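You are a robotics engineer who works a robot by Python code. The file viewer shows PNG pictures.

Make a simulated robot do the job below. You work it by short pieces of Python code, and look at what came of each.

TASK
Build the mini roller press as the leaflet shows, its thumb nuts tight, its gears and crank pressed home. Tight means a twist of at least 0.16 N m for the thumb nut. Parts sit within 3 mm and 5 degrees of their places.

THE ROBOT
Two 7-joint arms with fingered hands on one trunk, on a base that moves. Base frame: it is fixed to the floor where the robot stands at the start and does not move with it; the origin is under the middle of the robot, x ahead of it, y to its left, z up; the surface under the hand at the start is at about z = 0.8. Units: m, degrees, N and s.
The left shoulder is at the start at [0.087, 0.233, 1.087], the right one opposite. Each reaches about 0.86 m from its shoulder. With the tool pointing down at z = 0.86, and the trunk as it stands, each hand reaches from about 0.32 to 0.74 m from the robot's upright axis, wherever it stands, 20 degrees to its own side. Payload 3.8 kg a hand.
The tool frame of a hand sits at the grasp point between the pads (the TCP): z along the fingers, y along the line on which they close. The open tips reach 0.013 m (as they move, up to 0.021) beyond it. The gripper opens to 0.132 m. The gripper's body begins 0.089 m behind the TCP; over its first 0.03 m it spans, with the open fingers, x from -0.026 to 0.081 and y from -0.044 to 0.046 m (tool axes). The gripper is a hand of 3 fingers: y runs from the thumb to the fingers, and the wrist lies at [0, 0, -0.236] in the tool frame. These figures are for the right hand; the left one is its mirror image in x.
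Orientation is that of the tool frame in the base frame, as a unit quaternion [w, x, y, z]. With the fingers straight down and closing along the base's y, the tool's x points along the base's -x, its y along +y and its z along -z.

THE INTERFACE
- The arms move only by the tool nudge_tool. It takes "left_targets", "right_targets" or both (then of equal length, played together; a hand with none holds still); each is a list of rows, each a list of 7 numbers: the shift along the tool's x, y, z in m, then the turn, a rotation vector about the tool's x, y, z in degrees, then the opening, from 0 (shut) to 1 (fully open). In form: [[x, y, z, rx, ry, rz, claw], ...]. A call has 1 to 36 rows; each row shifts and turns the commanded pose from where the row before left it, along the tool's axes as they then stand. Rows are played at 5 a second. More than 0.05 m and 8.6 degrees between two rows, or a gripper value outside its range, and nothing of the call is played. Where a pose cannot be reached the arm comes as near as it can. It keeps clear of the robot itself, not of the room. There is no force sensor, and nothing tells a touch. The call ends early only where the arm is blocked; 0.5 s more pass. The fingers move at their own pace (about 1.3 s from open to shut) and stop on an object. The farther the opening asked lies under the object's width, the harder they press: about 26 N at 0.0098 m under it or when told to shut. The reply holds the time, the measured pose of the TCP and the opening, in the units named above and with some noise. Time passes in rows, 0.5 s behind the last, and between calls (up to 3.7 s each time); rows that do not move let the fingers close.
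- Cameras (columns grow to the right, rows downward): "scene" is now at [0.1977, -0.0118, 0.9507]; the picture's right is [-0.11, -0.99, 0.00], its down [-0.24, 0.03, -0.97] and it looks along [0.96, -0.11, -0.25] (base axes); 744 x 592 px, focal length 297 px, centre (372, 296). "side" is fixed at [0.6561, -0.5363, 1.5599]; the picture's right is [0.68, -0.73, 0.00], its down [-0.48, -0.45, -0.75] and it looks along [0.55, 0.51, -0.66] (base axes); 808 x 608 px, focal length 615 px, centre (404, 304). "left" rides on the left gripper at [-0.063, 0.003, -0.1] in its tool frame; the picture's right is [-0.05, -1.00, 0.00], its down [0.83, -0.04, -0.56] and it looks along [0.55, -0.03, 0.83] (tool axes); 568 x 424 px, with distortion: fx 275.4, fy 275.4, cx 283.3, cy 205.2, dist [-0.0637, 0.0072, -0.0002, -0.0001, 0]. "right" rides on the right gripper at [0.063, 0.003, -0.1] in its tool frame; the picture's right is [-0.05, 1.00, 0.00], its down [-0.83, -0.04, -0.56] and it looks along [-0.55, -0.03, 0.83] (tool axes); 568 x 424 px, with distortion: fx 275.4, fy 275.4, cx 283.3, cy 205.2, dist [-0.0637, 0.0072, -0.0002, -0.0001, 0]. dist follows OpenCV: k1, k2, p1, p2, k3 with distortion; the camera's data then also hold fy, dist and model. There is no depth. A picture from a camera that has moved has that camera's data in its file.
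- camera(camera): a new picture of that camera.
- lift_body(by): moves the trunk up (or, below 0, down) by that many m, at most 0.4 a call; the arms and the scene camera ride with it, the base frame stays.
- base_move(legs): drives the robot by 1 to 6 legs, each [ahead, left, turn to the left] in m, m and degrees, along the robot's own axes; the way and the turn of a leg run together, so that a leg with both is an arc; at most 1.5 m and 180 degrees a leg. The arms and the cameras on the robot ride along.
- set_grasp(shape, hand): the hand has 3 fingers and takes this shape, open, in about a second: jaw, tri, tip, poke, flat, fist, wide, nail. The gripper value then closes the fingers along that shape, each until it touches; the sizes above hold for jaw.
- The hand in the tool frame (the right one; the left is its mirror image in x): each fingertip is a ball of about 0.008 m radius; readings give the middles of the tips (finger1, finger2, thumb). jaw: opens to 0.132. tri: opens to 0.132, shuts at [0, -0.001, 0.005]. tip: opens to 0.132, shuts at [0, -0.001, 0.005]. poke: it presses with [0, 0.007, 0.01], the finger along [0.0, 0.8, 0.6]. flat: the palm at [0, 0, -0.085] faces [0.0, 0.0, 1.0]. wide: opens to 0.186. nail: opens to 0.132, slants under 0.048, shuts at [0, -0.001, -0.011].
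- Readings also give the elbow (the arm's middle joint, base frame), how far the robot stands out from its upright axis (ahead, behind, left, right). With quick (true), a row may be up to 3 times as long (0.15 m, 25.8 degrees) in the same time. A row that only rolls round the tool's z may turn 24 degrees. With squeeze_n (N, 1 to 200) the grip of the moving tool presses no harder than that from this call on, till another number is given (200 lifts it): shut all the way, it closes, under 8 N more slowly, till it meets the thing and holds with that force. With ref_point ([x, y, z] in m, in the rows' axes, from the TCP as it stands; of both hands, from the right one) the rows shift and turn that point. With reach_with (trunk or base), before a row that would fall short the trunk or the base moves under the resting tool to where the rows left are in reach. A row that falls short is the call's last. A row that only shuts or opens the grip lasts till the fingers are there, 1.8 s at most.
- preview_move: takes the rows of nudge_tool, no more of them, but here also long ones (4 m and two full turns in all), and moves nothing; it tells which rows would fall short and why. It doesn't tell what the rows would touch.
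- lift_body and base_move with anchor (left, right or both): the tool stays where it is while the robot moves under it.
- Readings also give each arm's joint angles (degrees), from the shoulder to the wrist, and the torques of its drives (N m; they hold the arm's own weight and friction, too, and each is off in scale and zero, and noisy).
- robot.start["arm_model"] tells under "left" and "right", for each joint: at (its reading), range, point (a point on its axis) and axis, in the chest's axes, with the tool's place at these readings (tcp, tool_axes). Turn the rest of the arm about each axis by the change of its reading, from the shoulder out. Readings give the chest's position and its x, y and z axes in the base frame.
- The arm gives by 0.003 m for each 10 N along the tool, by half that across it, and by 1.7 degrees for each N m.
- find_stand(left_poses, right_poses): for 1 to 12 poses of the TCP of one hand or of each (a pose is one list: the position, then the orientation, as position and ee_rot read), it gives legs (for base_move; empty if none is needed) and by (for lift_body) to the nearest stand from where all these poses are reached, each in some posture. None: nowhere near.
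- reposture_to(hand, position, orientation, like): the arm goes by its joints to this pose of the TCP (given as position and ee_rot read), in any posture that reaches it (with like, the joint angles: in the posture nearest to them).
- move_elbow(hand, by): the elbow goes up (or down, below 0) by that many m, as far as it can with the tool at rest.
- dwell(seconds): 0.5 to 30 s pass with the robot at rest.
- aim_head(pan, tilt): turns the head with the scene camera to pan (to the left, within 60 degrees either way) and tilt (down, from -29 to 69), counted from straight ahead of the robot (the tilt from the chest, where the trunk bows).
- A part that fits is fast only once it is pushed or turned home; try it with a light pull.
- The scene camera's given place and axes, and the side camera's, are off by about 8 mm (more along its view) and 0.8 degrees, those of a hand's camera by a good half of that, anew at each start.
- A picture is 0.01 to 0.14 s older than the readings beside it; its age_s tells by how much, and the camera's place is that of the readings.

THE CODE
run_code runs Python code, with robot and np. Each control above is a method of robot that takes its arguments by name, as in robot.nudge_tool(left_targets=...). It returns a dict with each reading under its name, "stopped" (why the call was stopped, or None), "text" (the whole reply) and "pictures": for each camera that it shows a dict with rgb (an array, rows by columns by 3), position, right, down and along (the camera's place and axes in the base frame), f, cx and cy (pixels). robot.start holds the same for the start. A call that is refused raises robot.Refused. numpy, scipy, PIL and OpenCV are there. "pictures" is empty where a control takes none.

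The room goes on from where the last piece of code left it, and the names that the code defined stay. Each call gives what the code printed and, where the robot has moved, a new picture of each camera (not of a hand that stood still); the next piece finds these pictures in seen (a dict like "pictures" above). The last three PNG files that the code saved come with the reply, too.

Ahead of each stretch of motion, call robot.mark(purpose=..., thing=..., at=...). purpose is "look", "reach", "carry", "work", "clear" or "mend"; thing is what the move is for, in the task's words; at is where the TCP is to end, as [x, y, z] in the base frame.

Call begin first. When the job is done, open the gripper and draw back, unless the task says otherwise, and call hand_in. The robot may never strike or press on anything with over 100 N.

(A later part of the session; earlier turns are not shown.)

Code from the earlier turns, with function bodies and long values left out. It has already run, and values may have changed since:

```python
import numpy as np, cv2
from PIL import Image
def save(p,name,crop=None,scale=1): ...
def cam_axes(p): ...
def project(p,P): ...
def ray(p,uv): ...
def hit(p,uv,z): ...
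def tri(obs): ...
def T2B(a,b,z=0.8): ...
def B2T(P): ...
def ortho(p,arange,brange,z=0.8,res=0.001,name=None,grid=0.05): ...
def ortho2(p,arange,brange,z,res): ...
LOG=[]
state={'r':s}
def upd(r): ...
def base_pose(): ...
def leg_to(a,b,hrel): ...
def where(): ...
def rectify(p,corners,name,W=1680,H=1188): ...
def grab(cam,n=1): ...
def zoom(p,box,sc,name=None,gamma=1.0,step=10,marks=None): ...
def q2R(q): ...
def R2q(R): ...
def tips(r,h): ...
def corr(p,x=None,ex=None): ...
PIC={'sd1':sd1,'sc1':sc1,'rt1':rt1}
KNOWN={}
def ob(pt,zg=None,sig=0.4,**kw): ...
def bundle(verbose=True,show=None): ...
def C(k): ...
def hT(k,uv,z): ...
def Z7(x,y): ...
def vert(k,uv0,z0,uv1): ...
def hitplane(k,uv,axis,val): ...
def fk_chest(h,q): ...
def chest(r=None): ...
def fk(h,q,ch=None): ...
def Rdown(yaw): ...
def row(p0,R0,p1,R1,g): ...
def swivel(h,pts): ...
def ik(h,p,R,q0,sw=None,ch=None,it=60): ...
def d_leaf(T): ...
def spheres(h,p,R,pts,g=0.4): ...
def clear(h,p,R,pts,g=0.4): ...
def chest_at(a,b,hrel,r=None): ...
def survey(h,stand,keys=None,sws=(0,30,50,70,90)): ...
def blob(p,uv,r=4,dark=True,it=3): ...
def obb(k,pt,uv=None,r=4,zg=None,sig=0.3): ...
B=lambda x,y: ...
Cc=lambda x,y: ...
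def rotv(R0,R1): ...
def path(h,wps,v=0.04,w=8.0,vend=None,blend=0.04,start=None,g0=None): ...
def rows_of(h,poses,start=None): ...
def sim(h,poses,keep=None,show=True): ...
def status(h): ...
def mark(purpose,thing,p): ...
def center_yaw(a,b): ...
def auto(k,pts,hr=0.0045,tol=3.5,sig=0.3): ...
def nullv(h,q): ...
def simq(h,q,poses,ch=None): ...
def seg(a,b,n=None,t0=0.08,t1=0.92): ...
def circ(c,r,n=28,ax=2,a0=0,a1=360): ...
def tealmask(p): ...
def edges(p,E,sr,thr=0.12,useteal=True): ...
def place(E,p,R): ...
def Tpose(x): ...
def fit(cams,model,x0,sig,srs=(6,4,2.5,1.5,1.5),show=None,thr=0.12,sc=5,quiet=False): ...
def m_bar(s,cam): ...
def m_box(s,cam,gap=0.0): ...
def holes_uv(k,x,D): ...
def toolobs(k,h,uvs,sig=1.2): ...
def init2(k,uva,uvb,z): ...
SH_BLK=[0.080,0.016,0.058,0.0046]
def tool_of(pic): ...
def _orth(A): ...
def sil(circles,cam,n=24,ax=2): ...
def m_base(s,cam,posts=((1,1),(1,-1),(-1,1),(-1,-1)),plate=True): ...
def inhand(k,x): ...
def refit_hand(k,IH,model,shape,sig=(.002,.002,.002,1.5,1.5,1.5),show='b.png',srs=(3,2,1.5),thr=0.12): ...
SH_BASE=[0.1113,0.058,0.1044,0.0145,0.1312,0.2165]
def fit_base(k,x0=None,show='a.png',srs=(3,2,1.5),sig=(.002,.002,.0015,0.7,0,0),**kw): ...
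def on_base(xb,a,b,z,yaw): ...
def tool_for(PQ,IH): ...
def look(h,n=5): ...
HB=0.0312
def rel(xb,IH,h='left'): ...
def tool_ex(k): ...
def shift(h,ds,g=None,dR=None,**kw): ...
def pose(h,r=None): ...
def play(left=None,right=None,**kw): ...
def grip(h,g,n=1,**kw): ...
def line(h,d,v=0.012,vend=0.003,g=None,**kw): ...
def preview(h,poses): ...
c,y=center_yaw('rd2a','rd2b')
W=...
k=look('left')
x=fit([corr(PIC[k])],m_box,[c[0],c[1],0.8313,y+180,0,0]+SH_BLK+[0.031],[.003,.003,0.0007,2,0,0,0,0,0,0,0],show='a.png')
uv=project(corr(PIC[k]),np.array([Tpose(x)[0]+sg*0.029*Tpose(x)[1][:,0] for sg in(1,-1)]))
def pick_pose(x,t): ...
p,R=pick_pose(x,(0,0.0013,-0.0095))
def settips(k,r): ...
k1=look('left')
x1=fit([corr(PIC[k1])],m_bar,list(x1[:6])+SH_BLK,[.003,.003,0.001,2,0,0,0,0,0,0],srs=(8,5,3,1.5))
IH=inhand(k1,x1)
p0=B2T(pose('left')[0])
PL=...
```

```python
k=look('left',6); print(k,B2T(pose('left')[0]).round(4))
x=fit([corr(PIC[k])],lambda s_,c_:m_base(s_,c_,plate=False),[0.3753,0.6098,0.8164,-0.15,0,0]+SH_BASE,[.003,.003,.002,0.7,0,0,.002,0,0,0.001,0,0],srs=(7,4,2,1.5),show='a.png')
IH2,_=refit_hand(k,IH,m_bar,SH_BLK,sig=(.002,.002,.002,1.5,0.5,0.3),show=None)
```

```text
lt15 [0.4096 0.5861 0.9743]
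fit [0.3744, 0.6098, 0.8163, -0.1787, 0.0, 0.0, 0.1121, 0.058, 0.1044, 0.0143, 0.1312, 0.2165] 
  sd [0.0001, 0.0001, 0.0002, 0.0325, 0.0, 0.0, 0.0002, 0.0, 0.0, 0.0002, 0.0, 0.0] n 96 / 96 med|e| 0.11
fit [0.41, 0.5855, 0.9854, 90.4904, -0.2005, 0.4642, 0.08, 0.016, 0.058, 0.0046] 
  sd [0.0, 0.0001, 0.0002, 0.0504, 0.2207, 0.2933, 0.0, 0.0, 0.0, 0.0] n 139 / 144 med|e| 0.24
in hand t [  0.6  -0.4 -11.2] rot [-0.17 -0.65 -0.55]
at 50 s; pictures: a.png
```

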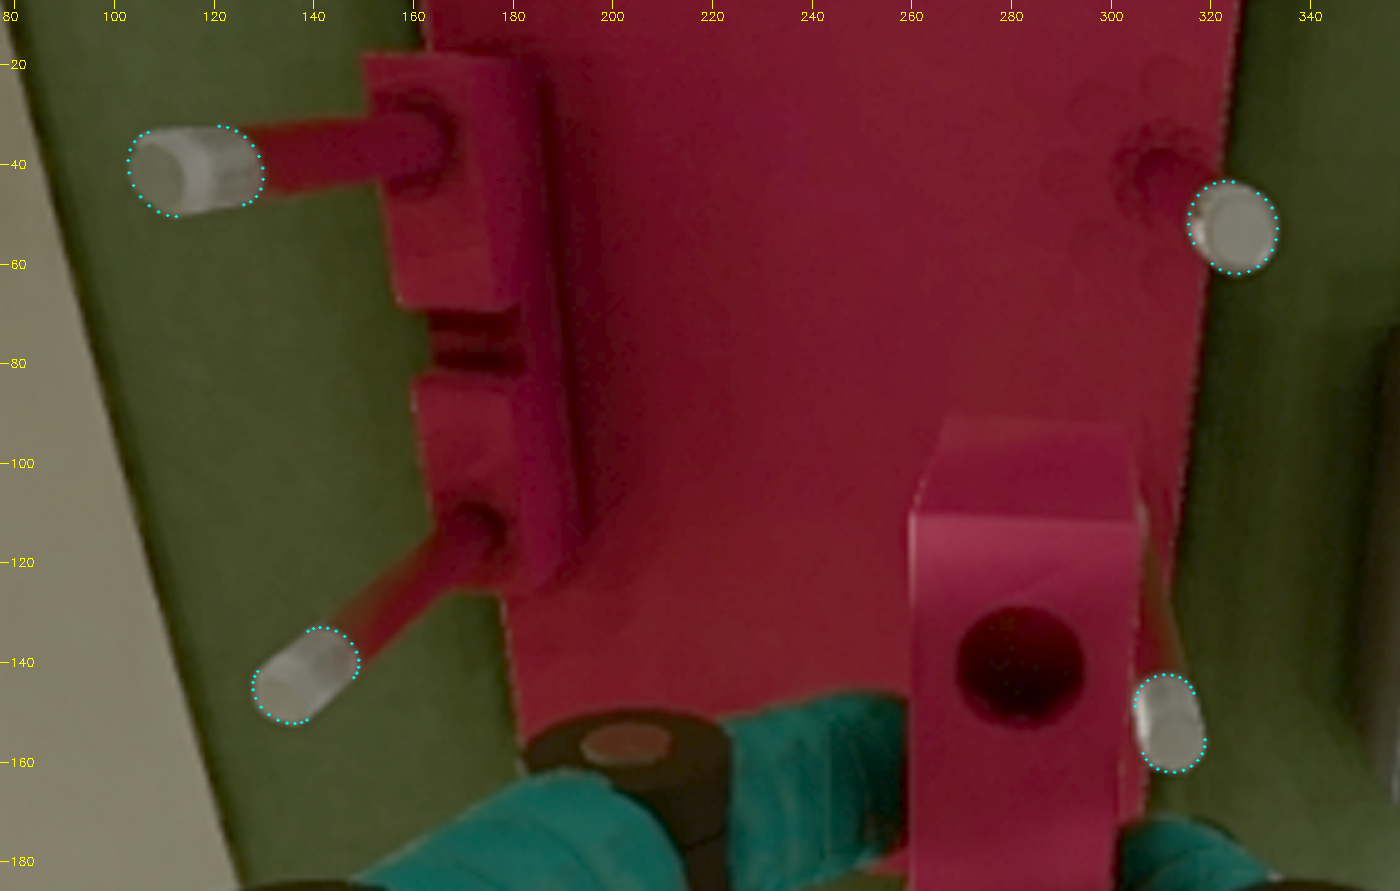

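```python
SH_BASE=[0.112,0.058,0.1044,0.0143,0.1312,0.2165]; XB=x.copy(); xb=x
IH=(0.5*(IH[0]+IH2[0]),IH[1])
p,R=tool_for(on_base(xb,0.056,0,SH_BASE[2]+0.003+HB,90),IH)
play(path('left',[(p+[0,0,0.012],R,None),(p,R,None)],v=0.012,vend=0.003,blend=0.008))
k=look('left',6); xb=fit_base(k,posts=((-1,1),(-1,-1)),plate=False,srs=(7,4,2,1.5),sig=(.003,.003,.001,0.15,0,0)); rel(xb,IH)
xb2=fit_base(k,x0=xb,posts=((-1,1),(-1,-1)),plate=True,srs=(3,2,1.5),show='b.png'); rel(xb2,IH);
```

```text
["left joints allow a turn about the tool's z of: [200.0, -150.0]"]
left t=51.2 TCP [0.4316 0.6101 0.9432] yaw 89.4 tilt 0.4 w 0.0117 q [101.7, 90.9, -109.5, 87.2, -71.3, 69.0, 27.3] sw 28 {'leaf': (0.138, 'elbow'), 'back': (0.104, 'fing'), 'far': (0.07, 'elbow')}
   tips [[-0.0114, 0.0132, 0.0047], [0.0117, 0.0126, 0.0054], [-0.0006, -0.0151, 0.0035]] tq [10.44, 2.43, 6.49, -2.74, -0.08, -0.12, 0.04]
   err mm [ 1.6 -0.1 -0.7] deg [ 0.22 -0.22  0.1 ]
fit [0.3754, 0.6088, 0.8165, -0.2877, 0.0, 0.0, 0.112, 0.058, 0.1044, 0.0143, 0.1312, 0.2165] 
  sd [0.0002, 0.0002, 0.0003, 0.1128, 0.0, 0.0, 0.0, 0.0, 0.0, 0.0, 0.0, 0.0] n 45 / 48 med|e| 0.18
part on base mm [ 56.87   0.93 138.59] yaw,pitch,roll [90.07 -0.2  -0.41]
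fit [0.3758, 0.609, 0.8171, -0.38, 0.0, 0.0, 0.112, 0.058, 0.1044, 0.0143, 0.1312, 0.2165] 
  sd [0.0001, 0.0001, 0.0002, 0.0815, 0.0, 0.0, 0.0, 0.0, 0.0, 0.0, 0.0, 0.0] n 75 / 128 med|e| 0.22
part on base mm [ 56.39   0.88 138.04] yaw,pitch,roll [90.16 -0.2  -0.41]
at 51 s; pictures: scene, left, side, a.png, b.png
```

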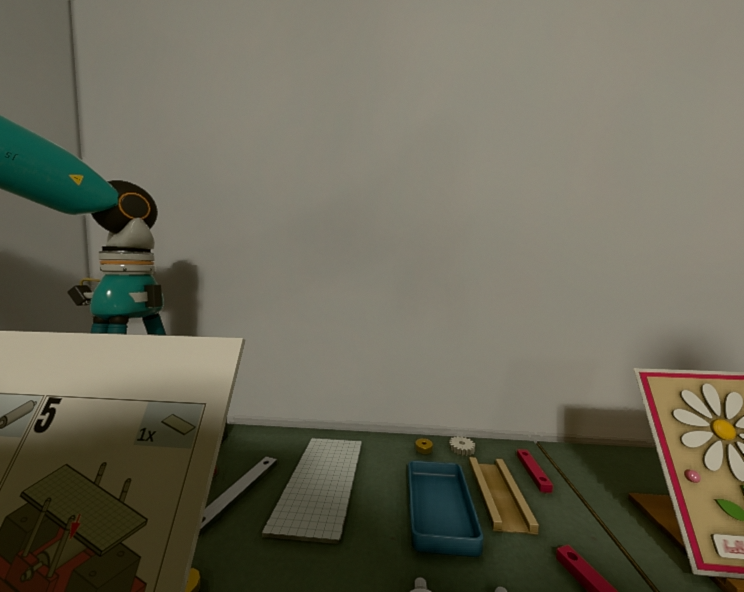

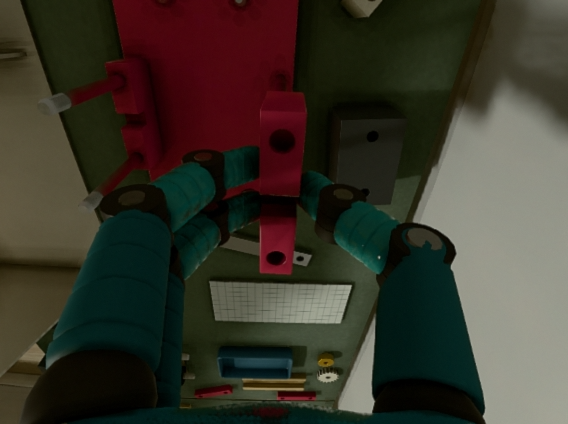

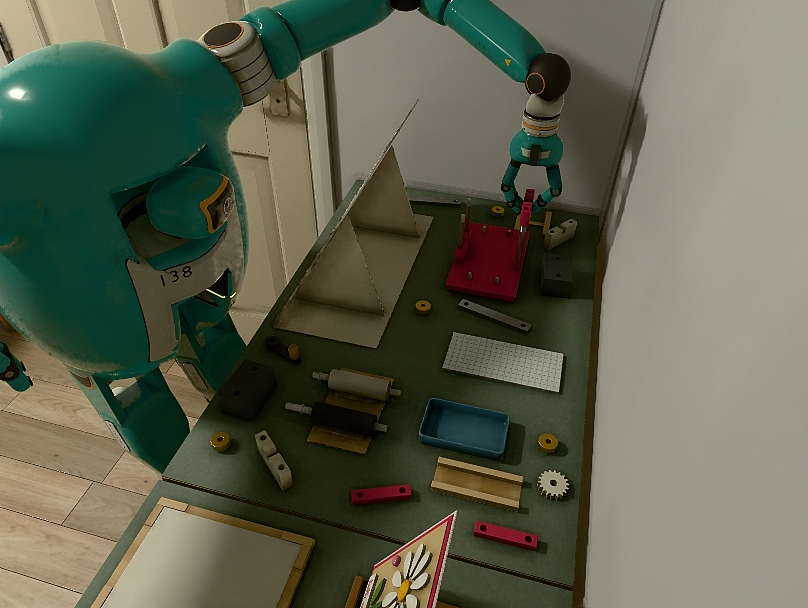

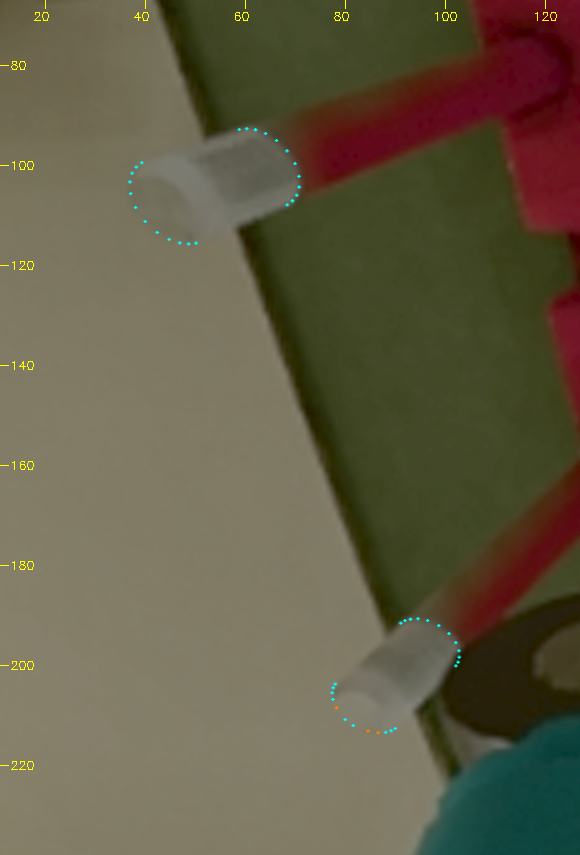

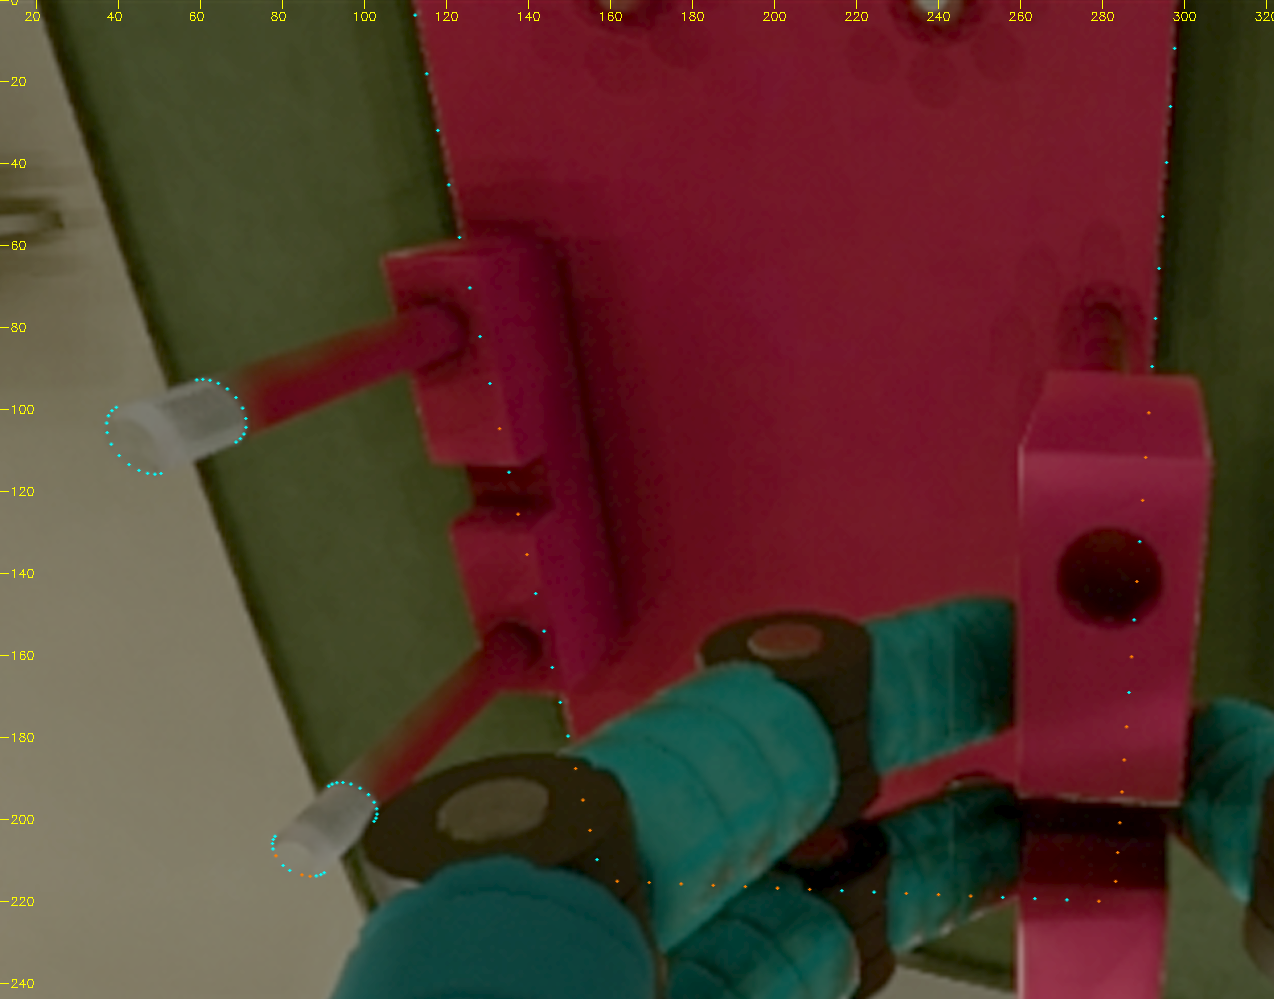

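```python
def slipped(IHa,IHb):
    d=np.linalg.norm(IHa[0]-IHb[0]); a=np.degrees(np.linalg.norm(rotv(IHa[1],IHb[1]))); print('slip mm %.1f deg %.1f'%(d*1000,a)); return d>0.0015 or a>1.5
shift('left',[(-0.0004,-0.0006,-0.001),(0,0,-0.002),(0,0,-0.003),(0,0,-0.004),(0,0,-0.004)])
k=look('left'); IH2,_=refit_hand(k,IH,m_bar,SH_BLK,sig=(.002,.002,.002,1.5,1,0.3),show=None)
if not slipped(IH,IH2):
    line('left',(0,0,-0.0928),v=0.013,vend=0.002)
    k=look('left'); IH2,_=refit_hand(k,IH,m_bar,SH_BLK,sig=(.002,.002,.002,1.5,1,0.3),show=None); slipped(IH,IH2)
```

```text
["left joints allow a turn about the tool's z of: [200.0, -150.0]"]
left t=52.7 TCP [0.4288 0.6088 0.9302] yaw 89.4 tilt 0.5 w 0.0117 q [101.2, 89.8, -111.7, 87.1, -70.9, 66.4, 27.3] sw 30 {'leaf': (0.135, 'fore'), 'back': (0.107, 'fing'), 'far': (0.074, 'elbow')}
   tips [[-0.0114, 0.0132, 0.0047], [0.0117, 0.0126, 0.0054], [0.0001, -0.0135, 0.0039]] tq [10.09, 1.85, 6.26, -3.04, 0.0, -0.23, -0.04]
   err mm [-2.6 -0.6  0.1] deg [-0.1   0.12  0.06]
fit [0.4303, 0.6095, 0.941, 89.6097, -1.1556, -0.4542, 0.08, 0.016, 0.058, 0.0046] 
  sd [0.0, 0.0001, 0.0002, 0.0468, 0.2061, 0.2961, 0.0, 0.0, 0.0, 0.0] n 141 / 144 med|e| 0.18
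in hand t [  0.6  -0.3 -11.4] rot [-0.11 -1.07 -0.14]
slip mm 0.5 deg 1.0
["left joints allow a turn about the tool's z of: [200.0, -150.0]"]
left t=55.1 TCP [0.4295 0.6105 0.8367] yaw 89.4 tilt 0.4 w 0.0 q [89.7, 83.4, -112.2, 83.3, -71.2, 54.4, 27.1] sw 38 {'leaf': (0.094, 'fore'), 'back': (0.108, 'fing'), 'far': (0.088, 'elbow')}
   tips [[-0.0125, 0.0052, 0.0048], [0.012, 0.0045, 0.0059], [0.0002, -0.01, 0.0047]] tq [11.32, 5.29, 5.43, -2.28, 0.02, 0.1, 0.03]
   err mm [-0.6  0.4 -0. ] deg [-0.17 -0.06  0.06]
fit [0.43, 0.6133, 0.8566, 89.6108, -6.6965, -0.2976, 0.08, 0.016, 0.058, 0.0046] 
  sd [0.0, 0.0002, 0.0004, 0.0914, 0.324, 0.3039, 0.0, 0.0, 0.0, 0.0] n 99 / 144 med|e| 0.53
in hand t [ -3.7   0.3 -19.2] rot [-0.24 -6.58 -0.08]
slip mm 9.3 deg 6.5
at 55 s; pictures: scene, left, side
```

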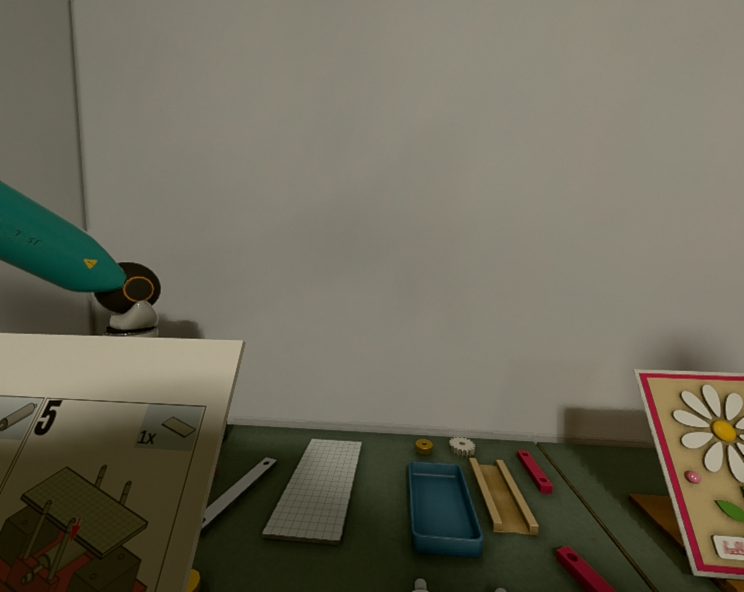

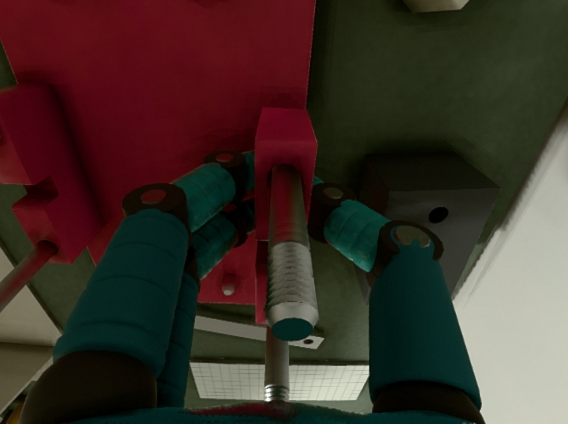

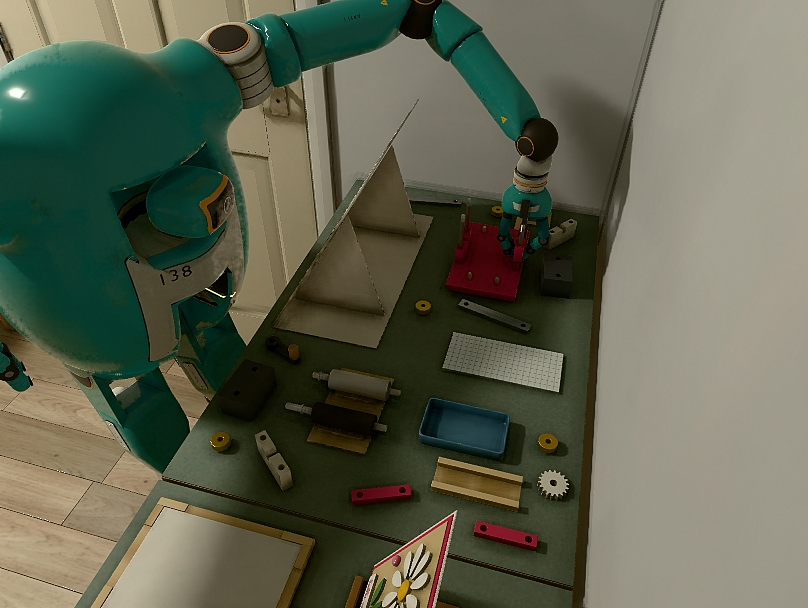

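```python
PIC['sd16']=grab('side',6)
A_=zoom(PIC['sd1'],(440,190,560,310),6,None,0.6); B_=zoom(PIC['sd16'],(440,190,560,310),6,None,0.6)
Image.fromarray(np.hstack([A_,B_])).save('a.png')
zoom(PIC[k],(170,80,420,424),3.5,'b.png',0.55,step=20);
```

```text
at 55 s; pictures: a.png, b.png
```

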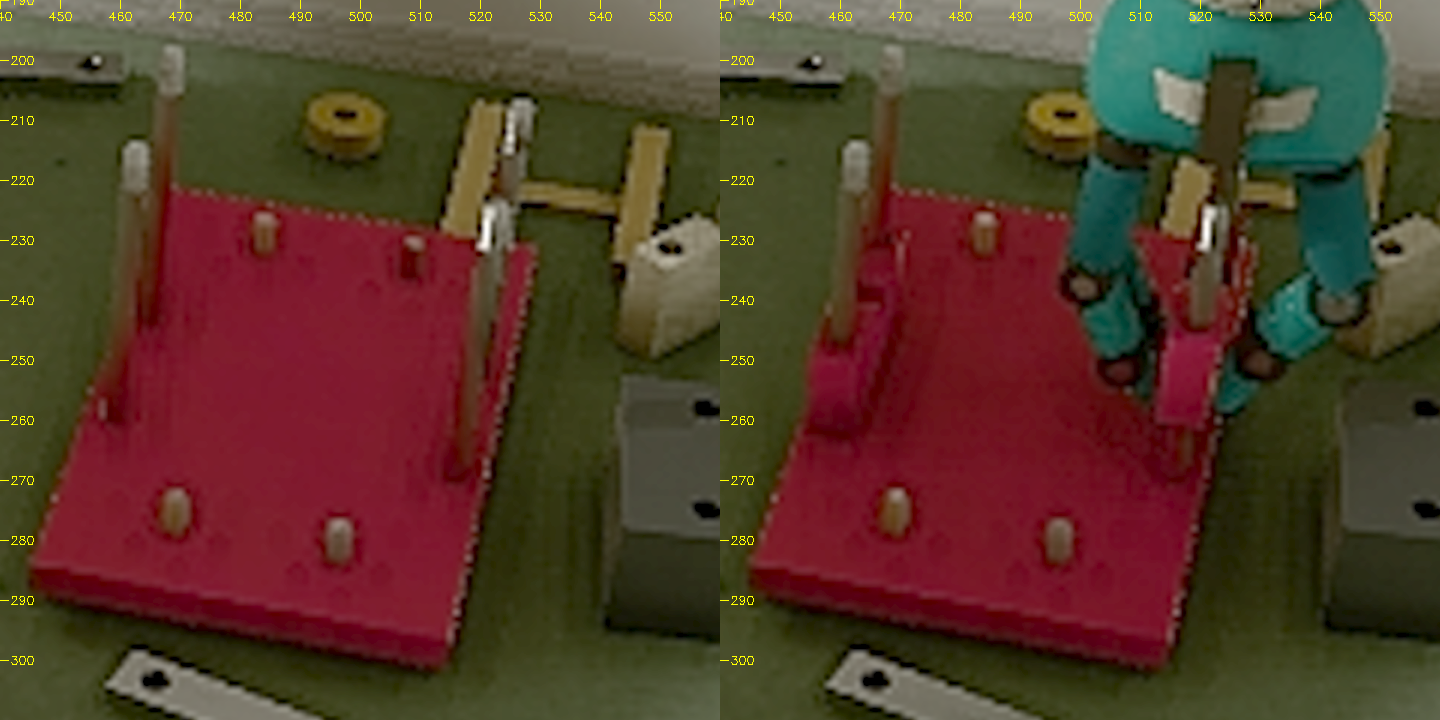

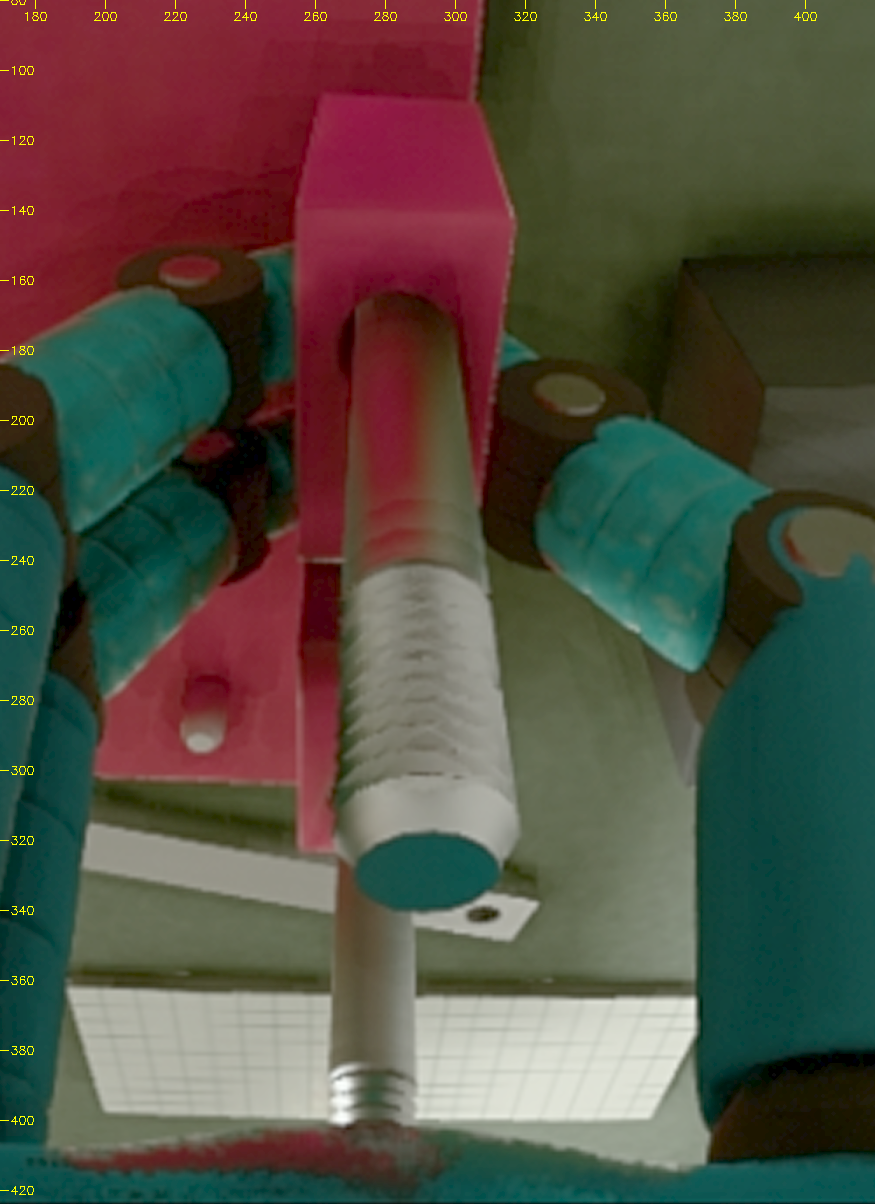

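```python
mark('mend','second red bearing block',pose('left')[0])
p,R=pose('left'); play([(p,R,g) for g in(0.06,0.12,0.18,0.24,0.28)])
k=look('left'); IH2,x=refit_hand(k,IH,m_bar,SH_BLK,sig=(.002,.002,.003,1.5,1,0.3),show='b.png')
zoom(grab('side',4),(440,190,560,310),6,'a.png',0.6);
```

```text
["left joints allow a turn about the tool's z of: [200.0, -150.0]"]
left t=57.6 TCP [0.4302 0.6104 0.8378] yaw 89.4 tilt 0.5 w 0.0367 q [89.7, 83.5, -112.2, 83.4, -71.2, 54.4, 27.1] sw 37 {'leaf': (0.094, 'fore'), 'back': (0.102, 'fing'), 'far': (0.088, 'elbow')}
   tips [[-0.012, 0.026, 0.005], [0.0122, 0.0261, 0.0053], [-0.0007, -0.0272, 0.0037]] tq [10.62, 4.49, 5.38, -2.55, 0.0, -0.05, 0.0]
   err mm [-0.3  0.7  0.4] deg [-0.04  0.01  0.09]
fit [0.4313, 0.61, 0.8486, 89.8694, 1.0096, -0.2462, 0.08, 0.016, 0.058, 0.0046] 
  sd [0.0, 0.0001, 0.0002, 0.0573, 0.248, 0.3023, 0.0, 0.0, 0.0, 0.0] n 136 / 144 med|e| 0.28
in hand t [  1.   -1.5 -10.2] rot [-0.23  1.16 -0.46]
at 58 s; pictures: scene, left, side, b.png, a.png
```

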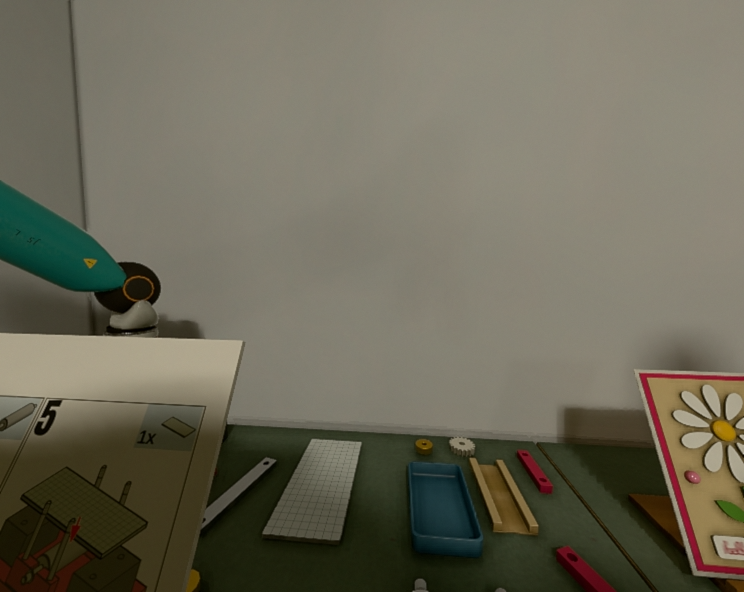

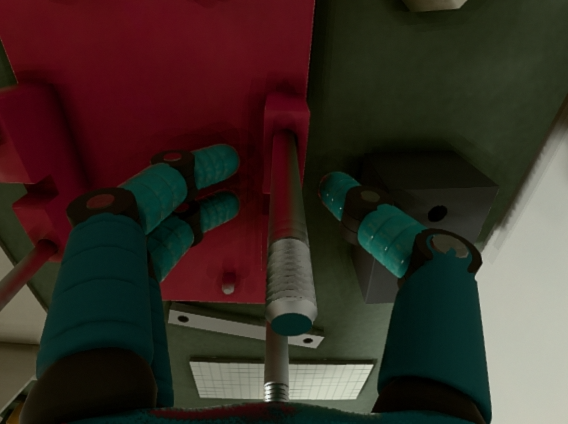

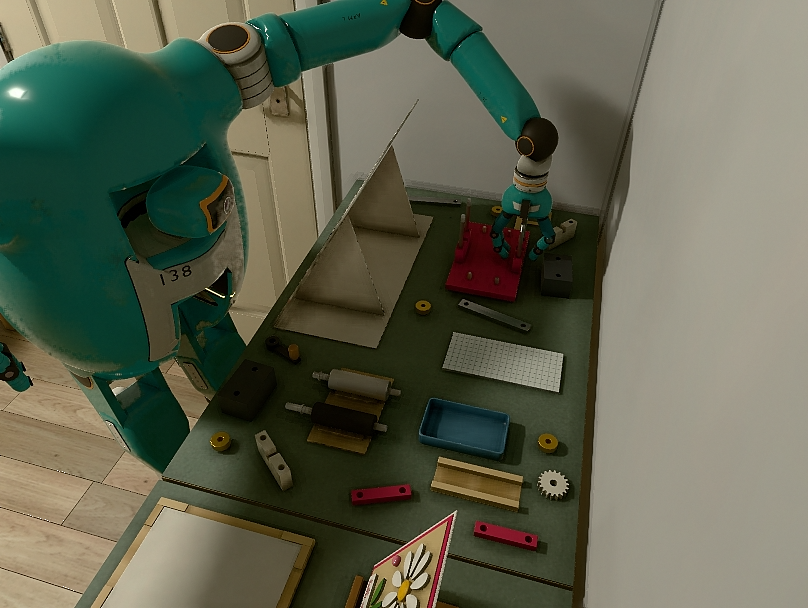

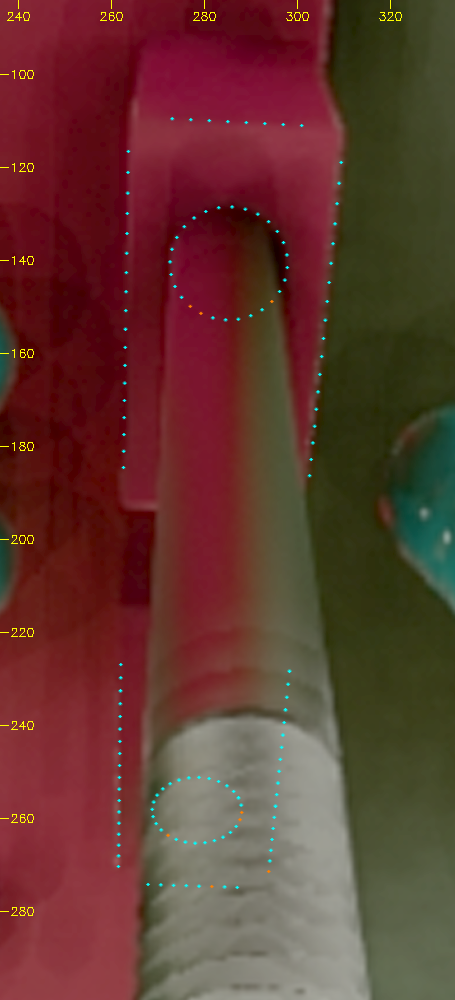

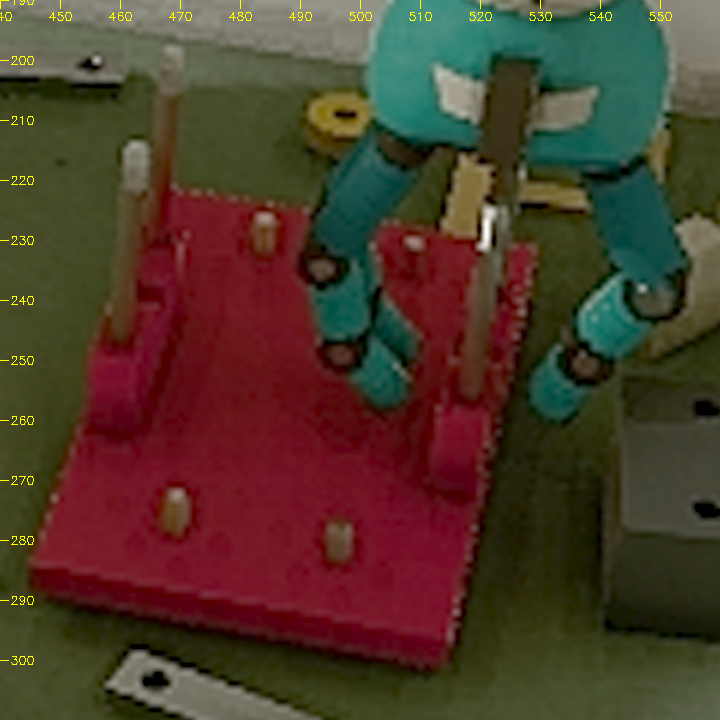

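```python
c,y=center_yaw('dk2a','dk2b'); print(c,y)
xd=fit([corr(PIC['lt15'])],m_box,[c[0],c[1],0.8408,y,0,0,0.079,0.052,0.052,0.004,0.0406],[.003,.003,0.0007,2,0,0,.002,.002,.001,.001,0.0005],show='a.png',thr=0.08)
xd8=fit([corr(PIC['lt8'])],m_box,[c[0],c[1],0.8408,y,0,0,0.079,0.052,0.052,0.004,0.0406],[.003,.003,0.0007,2,0,0,.002,.002,.001,.001,0.0005],thr=0.08)
p0=B2T(pose('left')[0])
W=[(T2B(p0[0],p0[1],0.955),None,None),(T2B(xd[0],xd[1],0.955),Rdown(xd[3]),0.5),(T2B(xd[0],xd[1],0.83),None,None),(T2B(xd[0],xd[1],0.98),None,0.4),(T2B(0.374,0.69,0.98),Rdown(180),None),(T2B(0.374,0.69,0.846),None,None)]
PL=path('left',W); sim('left',PL); preview('left',PL)
W[-2]=(T2B(0.374,0.69,0.98),Rdown(0),None); PL=path('left',W); sim('left',PL);
```

```text
[0.50756011 0.57868208 0.84089949] 94.88346201584203
fit [0.507, 0.5783, 0.8408, 95.0642, 0.0, 0.0, 0.0863, 0.0516, 0.0522, 0.0045, 0.0405] 
  sd [0.0003, 0.0002, 0.0007, 0.1004, 0.0, 0.0, 0.0004, 0.0002, 0.0002, 0.0001, 0.0004] n 138 / 144 med|e| 0.12
fit [0.5077, 0.5786, 0.8409, 95.0126, 0.0, 0.0, 0.0839, 0.0515, 0.0519, 0.0044, 0.046] 
  sd [0.0005, 0.0002, 0.0007, 0.115, 0.0, 0.0, 0.0005, 0.0003, 0.0002, 0.0001, 0.0005] n 141 / 144 med|e| 0.20
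sim left 28 rows; q [  96.   96. -124.   90.  -69.   51.  109.] sw 42 maxdq 10 {'leaf': (0.078, 'fore', 27), 'back': (0.018, 'fing', 6), 'far': (0.027, 'elbow', 23)}
preview: every row is in reach
sim left 29 rows; q [  87.   97. -113.   90.  -72.   53.  -70.] sw 39 maxdq 10 {'leaf': (0.073, 'fore', 28), 'back': (0.018, 'fing', 6), 'far': (0.024, 'elbow', 24)}
at 58 s; pictures: scene, side, a.png
```

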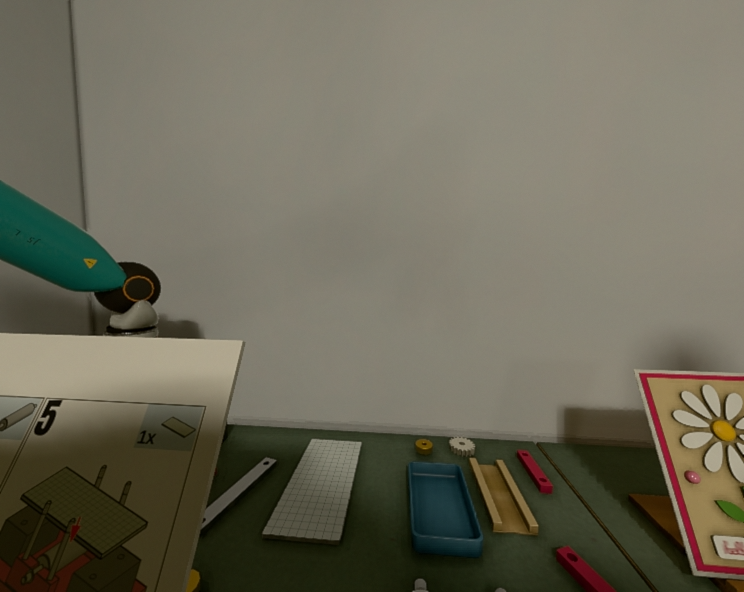

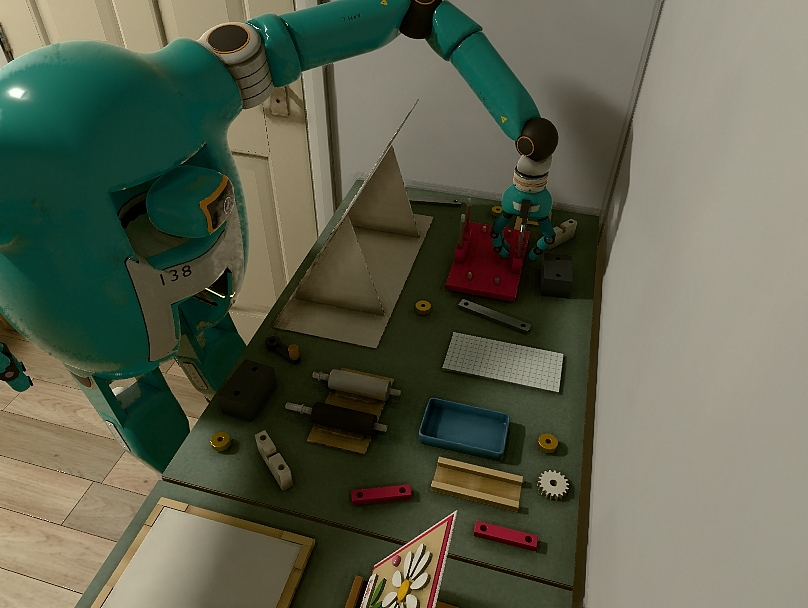

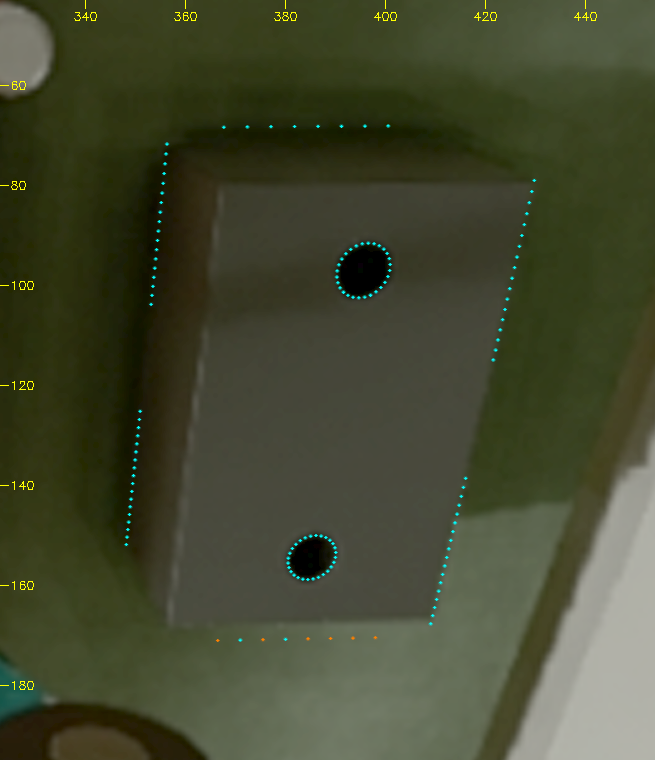

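```python
SH_DK=[0.080,0.052,0.052,0.0045]
mark('reach','dark bed support block',T2B(xd[0],xd[1],0.83))
W=[(T2B(p0[0],p0[1],0.96),None,None),(T2B(xd[0],xd[1],0.96),Rdown(xd[3]),0.49),(T2B(xd[0],xd[1],0.895),None,None)]
play(path('left',W,v=0.035,blend=0.025))
k=look('left')
x=fit([corr(PIC[k])],m_bar,list(xd[:6])+SH_DK,[.003,.003,0.0007,2,0,0,0,0,0,0],show='a.png',thr=0.08); inhand(k,x)
zoom(grab('side',4),(480,170,610,310),6,'b.png',0.6);
```

```text
["left joints allow a turn about the tool's z of: [200.0, -160.0]"]
left t=60.1 TCP [0.5052 0.5787 0.8946] yaw 95.1 tilt 0.0 w 0.0641 q [93.8, 72.1, -108.8, 62.0, -63.2, 66.8, 24.1] sw 34 {'leaf': (0.103, 'elbow'), 'back': (0.02, 'fing'), 'far': (0.142, 'elbow')}
   tips [[-0.0122, 0.0402, 0.0058], [0.0113, 0.0401, 0.0044], [0.0006, -0.0404, 0.0039]] tq [12.98, 4.92, 4.82, -3.04, -0.08, -0.14, 0.05]
   err mm [-1.9  0.3 -0.4] deg [ 0.  0. -0.]
fit [0.5081, 0.5782, 0.841, 94.8351, 0.0, 0.0, 0.08, 0.052, 0.052, 0.0045] 
  sd [0.0, 0.0001, 0.0002, 0.0683, 0.0, 0.0, 0.0, 0.0, 0.0, 0.0] n 144 / 144 med|e| 0.21
in hand t [-0.7 -0.7 53.4] rot [-0.21 -0.19  0.06]
at 60 s; pictures: scene, left, side, a.png, b.png
```

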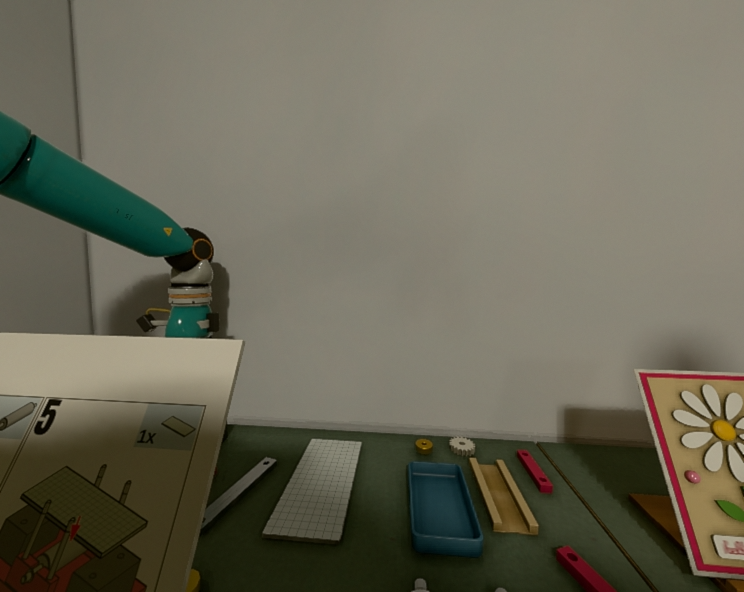

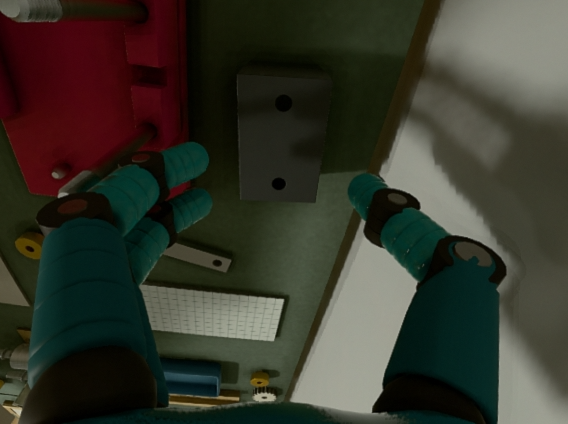

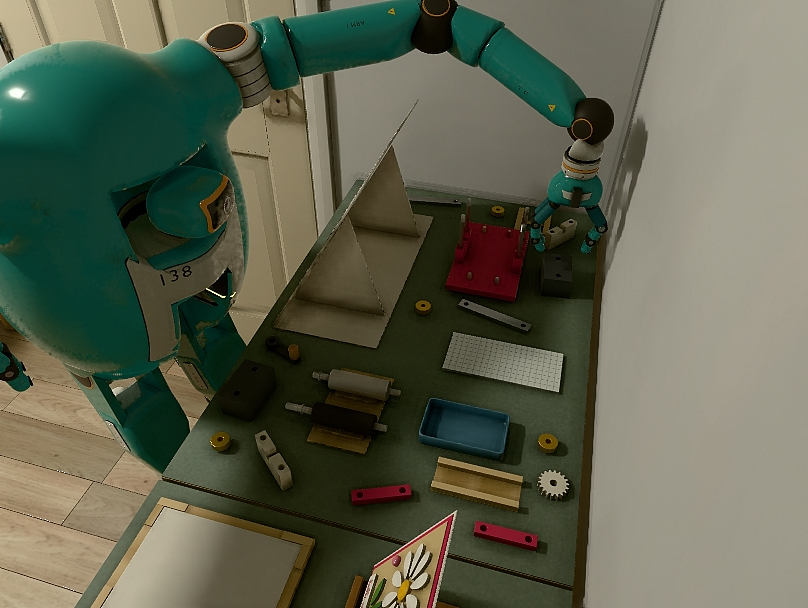

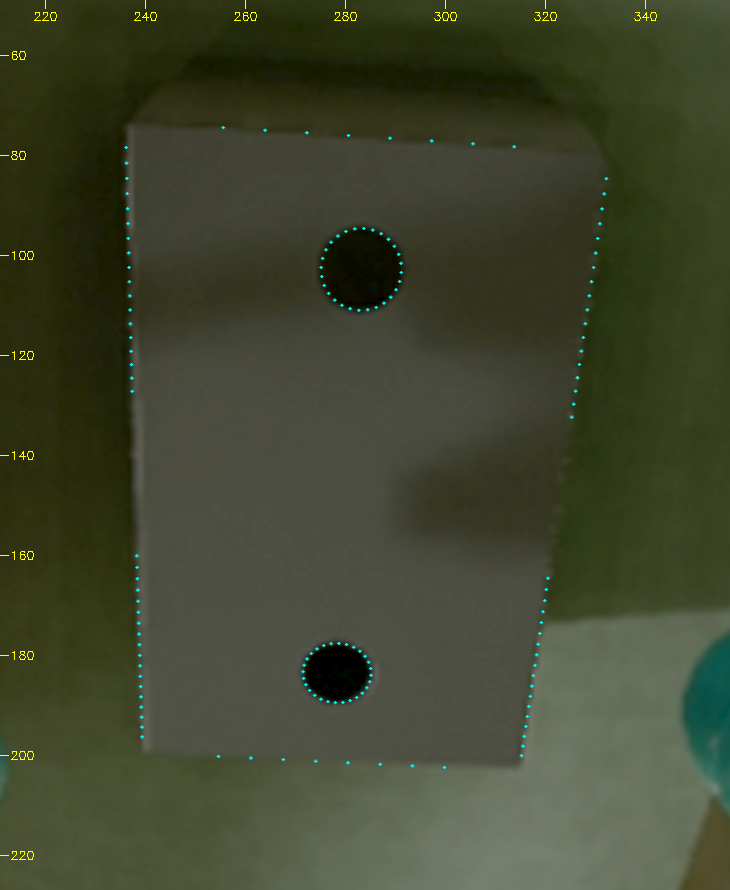

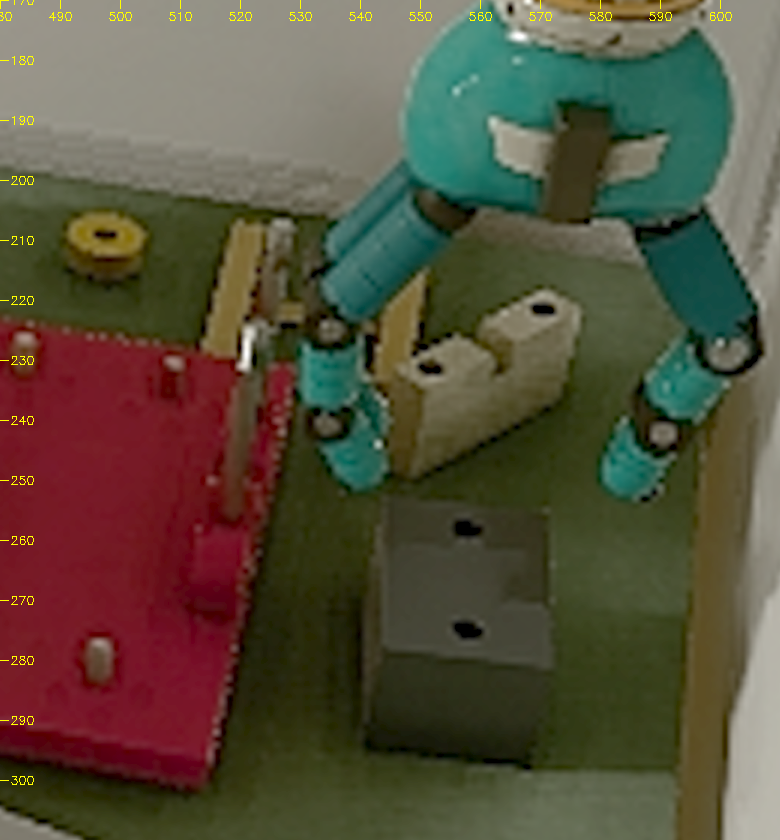

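```python
def tool_hit(k,uv,axis,val):
    c=corr(PIC[k]); p,R=tool_of(PIC[k]); o=R.T@(c['position']-p); d=R.T@ray(c,uv); return (o+d*(val-o[axis])/d[axis]).round(4)
for uv in[(38,217),(71,207),(147,157),(120,165),(472,252),(506,262)]: print(uv,[tool_hit(k,uv,0,xx) for xx in((-0.021,-0.024) if uv[0]<280 else (-0.011,-0.013))])
p,R=pose('left'); print(R.T@(on_base(XB,0.056,-0.029,0.1044,0)[0]-p))
```

```text
(38, 217) [array([-0.021 ,  0.0611, -0.0524]), array([-0.024 ,  0.057 , -0.0561])]
(71, 207) [array([-0.021 ,  0.0556, -0.0473]), array([-0.024 ,  0.0518, -0.0514])]
(147, 157) [array([-0.021 ,  0.0485, -0.0144]), array([-0.024 ,  0.0452, -0.0207])]
(120, 165) [array([-0.021 ,  0.0548, -0.0217]), array([-0.024 ,  0.0511, -0.0276])]
(472, 252) [array([-0.011 , -0.0588, -0.0467]), array([-0.013 , -0.0565, -0.049 ])]
(506, 262) [array([-0.011 , -0.0675, -0.0507]), array([-0.013 , -0.0649, -0.0527])]
[-0.00941373  0.07627021 -0.02671635]
at 60 s; pictures: none, as the robot has not moved
```

```python
p,R=pick_pose(x,(0,0.0,-0.0105))
play(path('left',[(p+[0,0,0.03],R,None),(p,R,None)],v=0.02,vend=0.005,blend=0.01))
grip('left',0.0,squeeze_n=20)
k1=look('left'); x1=fit([corr(PIC[k1])],m_bar,list(x[:6])+SH_DK,[.003,.003,0.001,2,0,0,0,0,0,0],srs=(8,5,3,1.5),show='a.png',thr=0.08); IH=inhand(k1,x1)
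if abs(state['r']['left_width']-0.05)<0.006 and np.abs(IH[0]-[0,0,-0.0105]).max()<0.003:
    p0=B2T(pose('left')[0])
    mark('carry','dark bed support block',T2B(0.3745,0.69,0.847))
    PL=path('left',[(T2B(p0[0],p0[1],0.985),None,None),(T2B(0.43,0.665,0.985),Rdown(150),None),(T2B(0.376,0.70,0.975),Rdown(180),None),(T2B(0.3745,0.70,0.93),None,None)],v=0.035,blend=0.03); sim('left',PL)
    play(PL)
```

```text
["left joints allow a turn about the tool's z of: [190.0, -160.0]"]
left t=61.5 TCP [0.5067 0.5784 0.8295] yaw 95.0 tilt 0.5 w 0.0642 q [86.0, 66.6, -107.6, 55.7, -61.7, 62.3, 21.4] sw 37 {'leaf': (0.069, 'elbow'), 'back': (0.018, 'fing'), 'far': (0.157, 'elbow')}
   tips [[-0.0122, 0.0402, 0.0058], [0.0113, 0.0401, 0.0044], [0.0006, -0.0404, 0.0039]] tq [13.15, 5.46, 4.55, -3.5, 0.07, -0.01, -0.05]
   err mm [-1.4  0.2 -1. ] deg [-0.47 -0.02 -0.12]
["left joints allow a turn about the tool's z of: [190.0, -160.0]"]
left t=62.9 TCP [0.5068 0.5783 0.8294] yaw 95.0 tilt 0.5 w 0.0464 q [86.0, 66.6, -107.6, 55.7, -61.7, 62.2, 21.5] sw 37 {'leaf': (0.069, 'elbow'), 'back': (0.023, 'fing'), 'far': (0.157, 'elbow')}
   tips [[-0.0117, 0.0321, 0.0051], [0.0124, 0.0316, 0.0056], [-0.0001, -0.031, 0.0038]] tq [13.65, 5.87, 4.57, -3.45, -0.01, -0.03, 0.0]
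   err mm [-1.   0.  -0.8] deg [-0.35 -0.01 -0.09]
fit [0.5098, 0.5775, 0.8418, 94.9126, 0.0, 0.0, 0.08, 0.052, 0.052, 0.0045] 
  sd [0.0, 0.0001, 0.0001, 0.0516, 0.0, 0.0, 0.0, 0.0, 0.0, 0.0] n 126 / 144 med|e| 0.26
in hand t [ -0.1   0.6 -10.8] rot [ 0.37 -0.04  0.02]
sim left 19 rows; q [ 106.  104. -120.   92.  -72.   66.  108.] sw 30 maxdq 8 {'leaf': (0.077, 'elbow', 0), 'back': (0.026, 'fing', 0), 'far': (0.025, 'elbow', 16)}
["left joints allow a turn about the tool's z of: [280.0, -60.0]"]
left t=67.2 TCP [0.3722 0.7025 0.93  ] yaw -180.0 tilt 0.4 w 0.0461 q [102.0, 103.7, -116.5, 92.4, -72.5, 66.0, 108.6] sw 29 {'leaf': (0.103, 'cam'), 'back': (0.177, 'hand'), 'far': (0.028, 'elbow')}
   tips [[-0.0117, 0.0321, 0.0051], [0.0124, 0.0316, 0.0056], [-0.0001, -0.031, 0.0038]] tq [6.91, 1.46, 6.35, -2.73, 0.11, -0.1, -0.04]
   err mm [-2.3  2.5  0. ] deg [ 0.35 -0.08 -0.03]
at 67 s; pictures: scene, left, side, a.png
```

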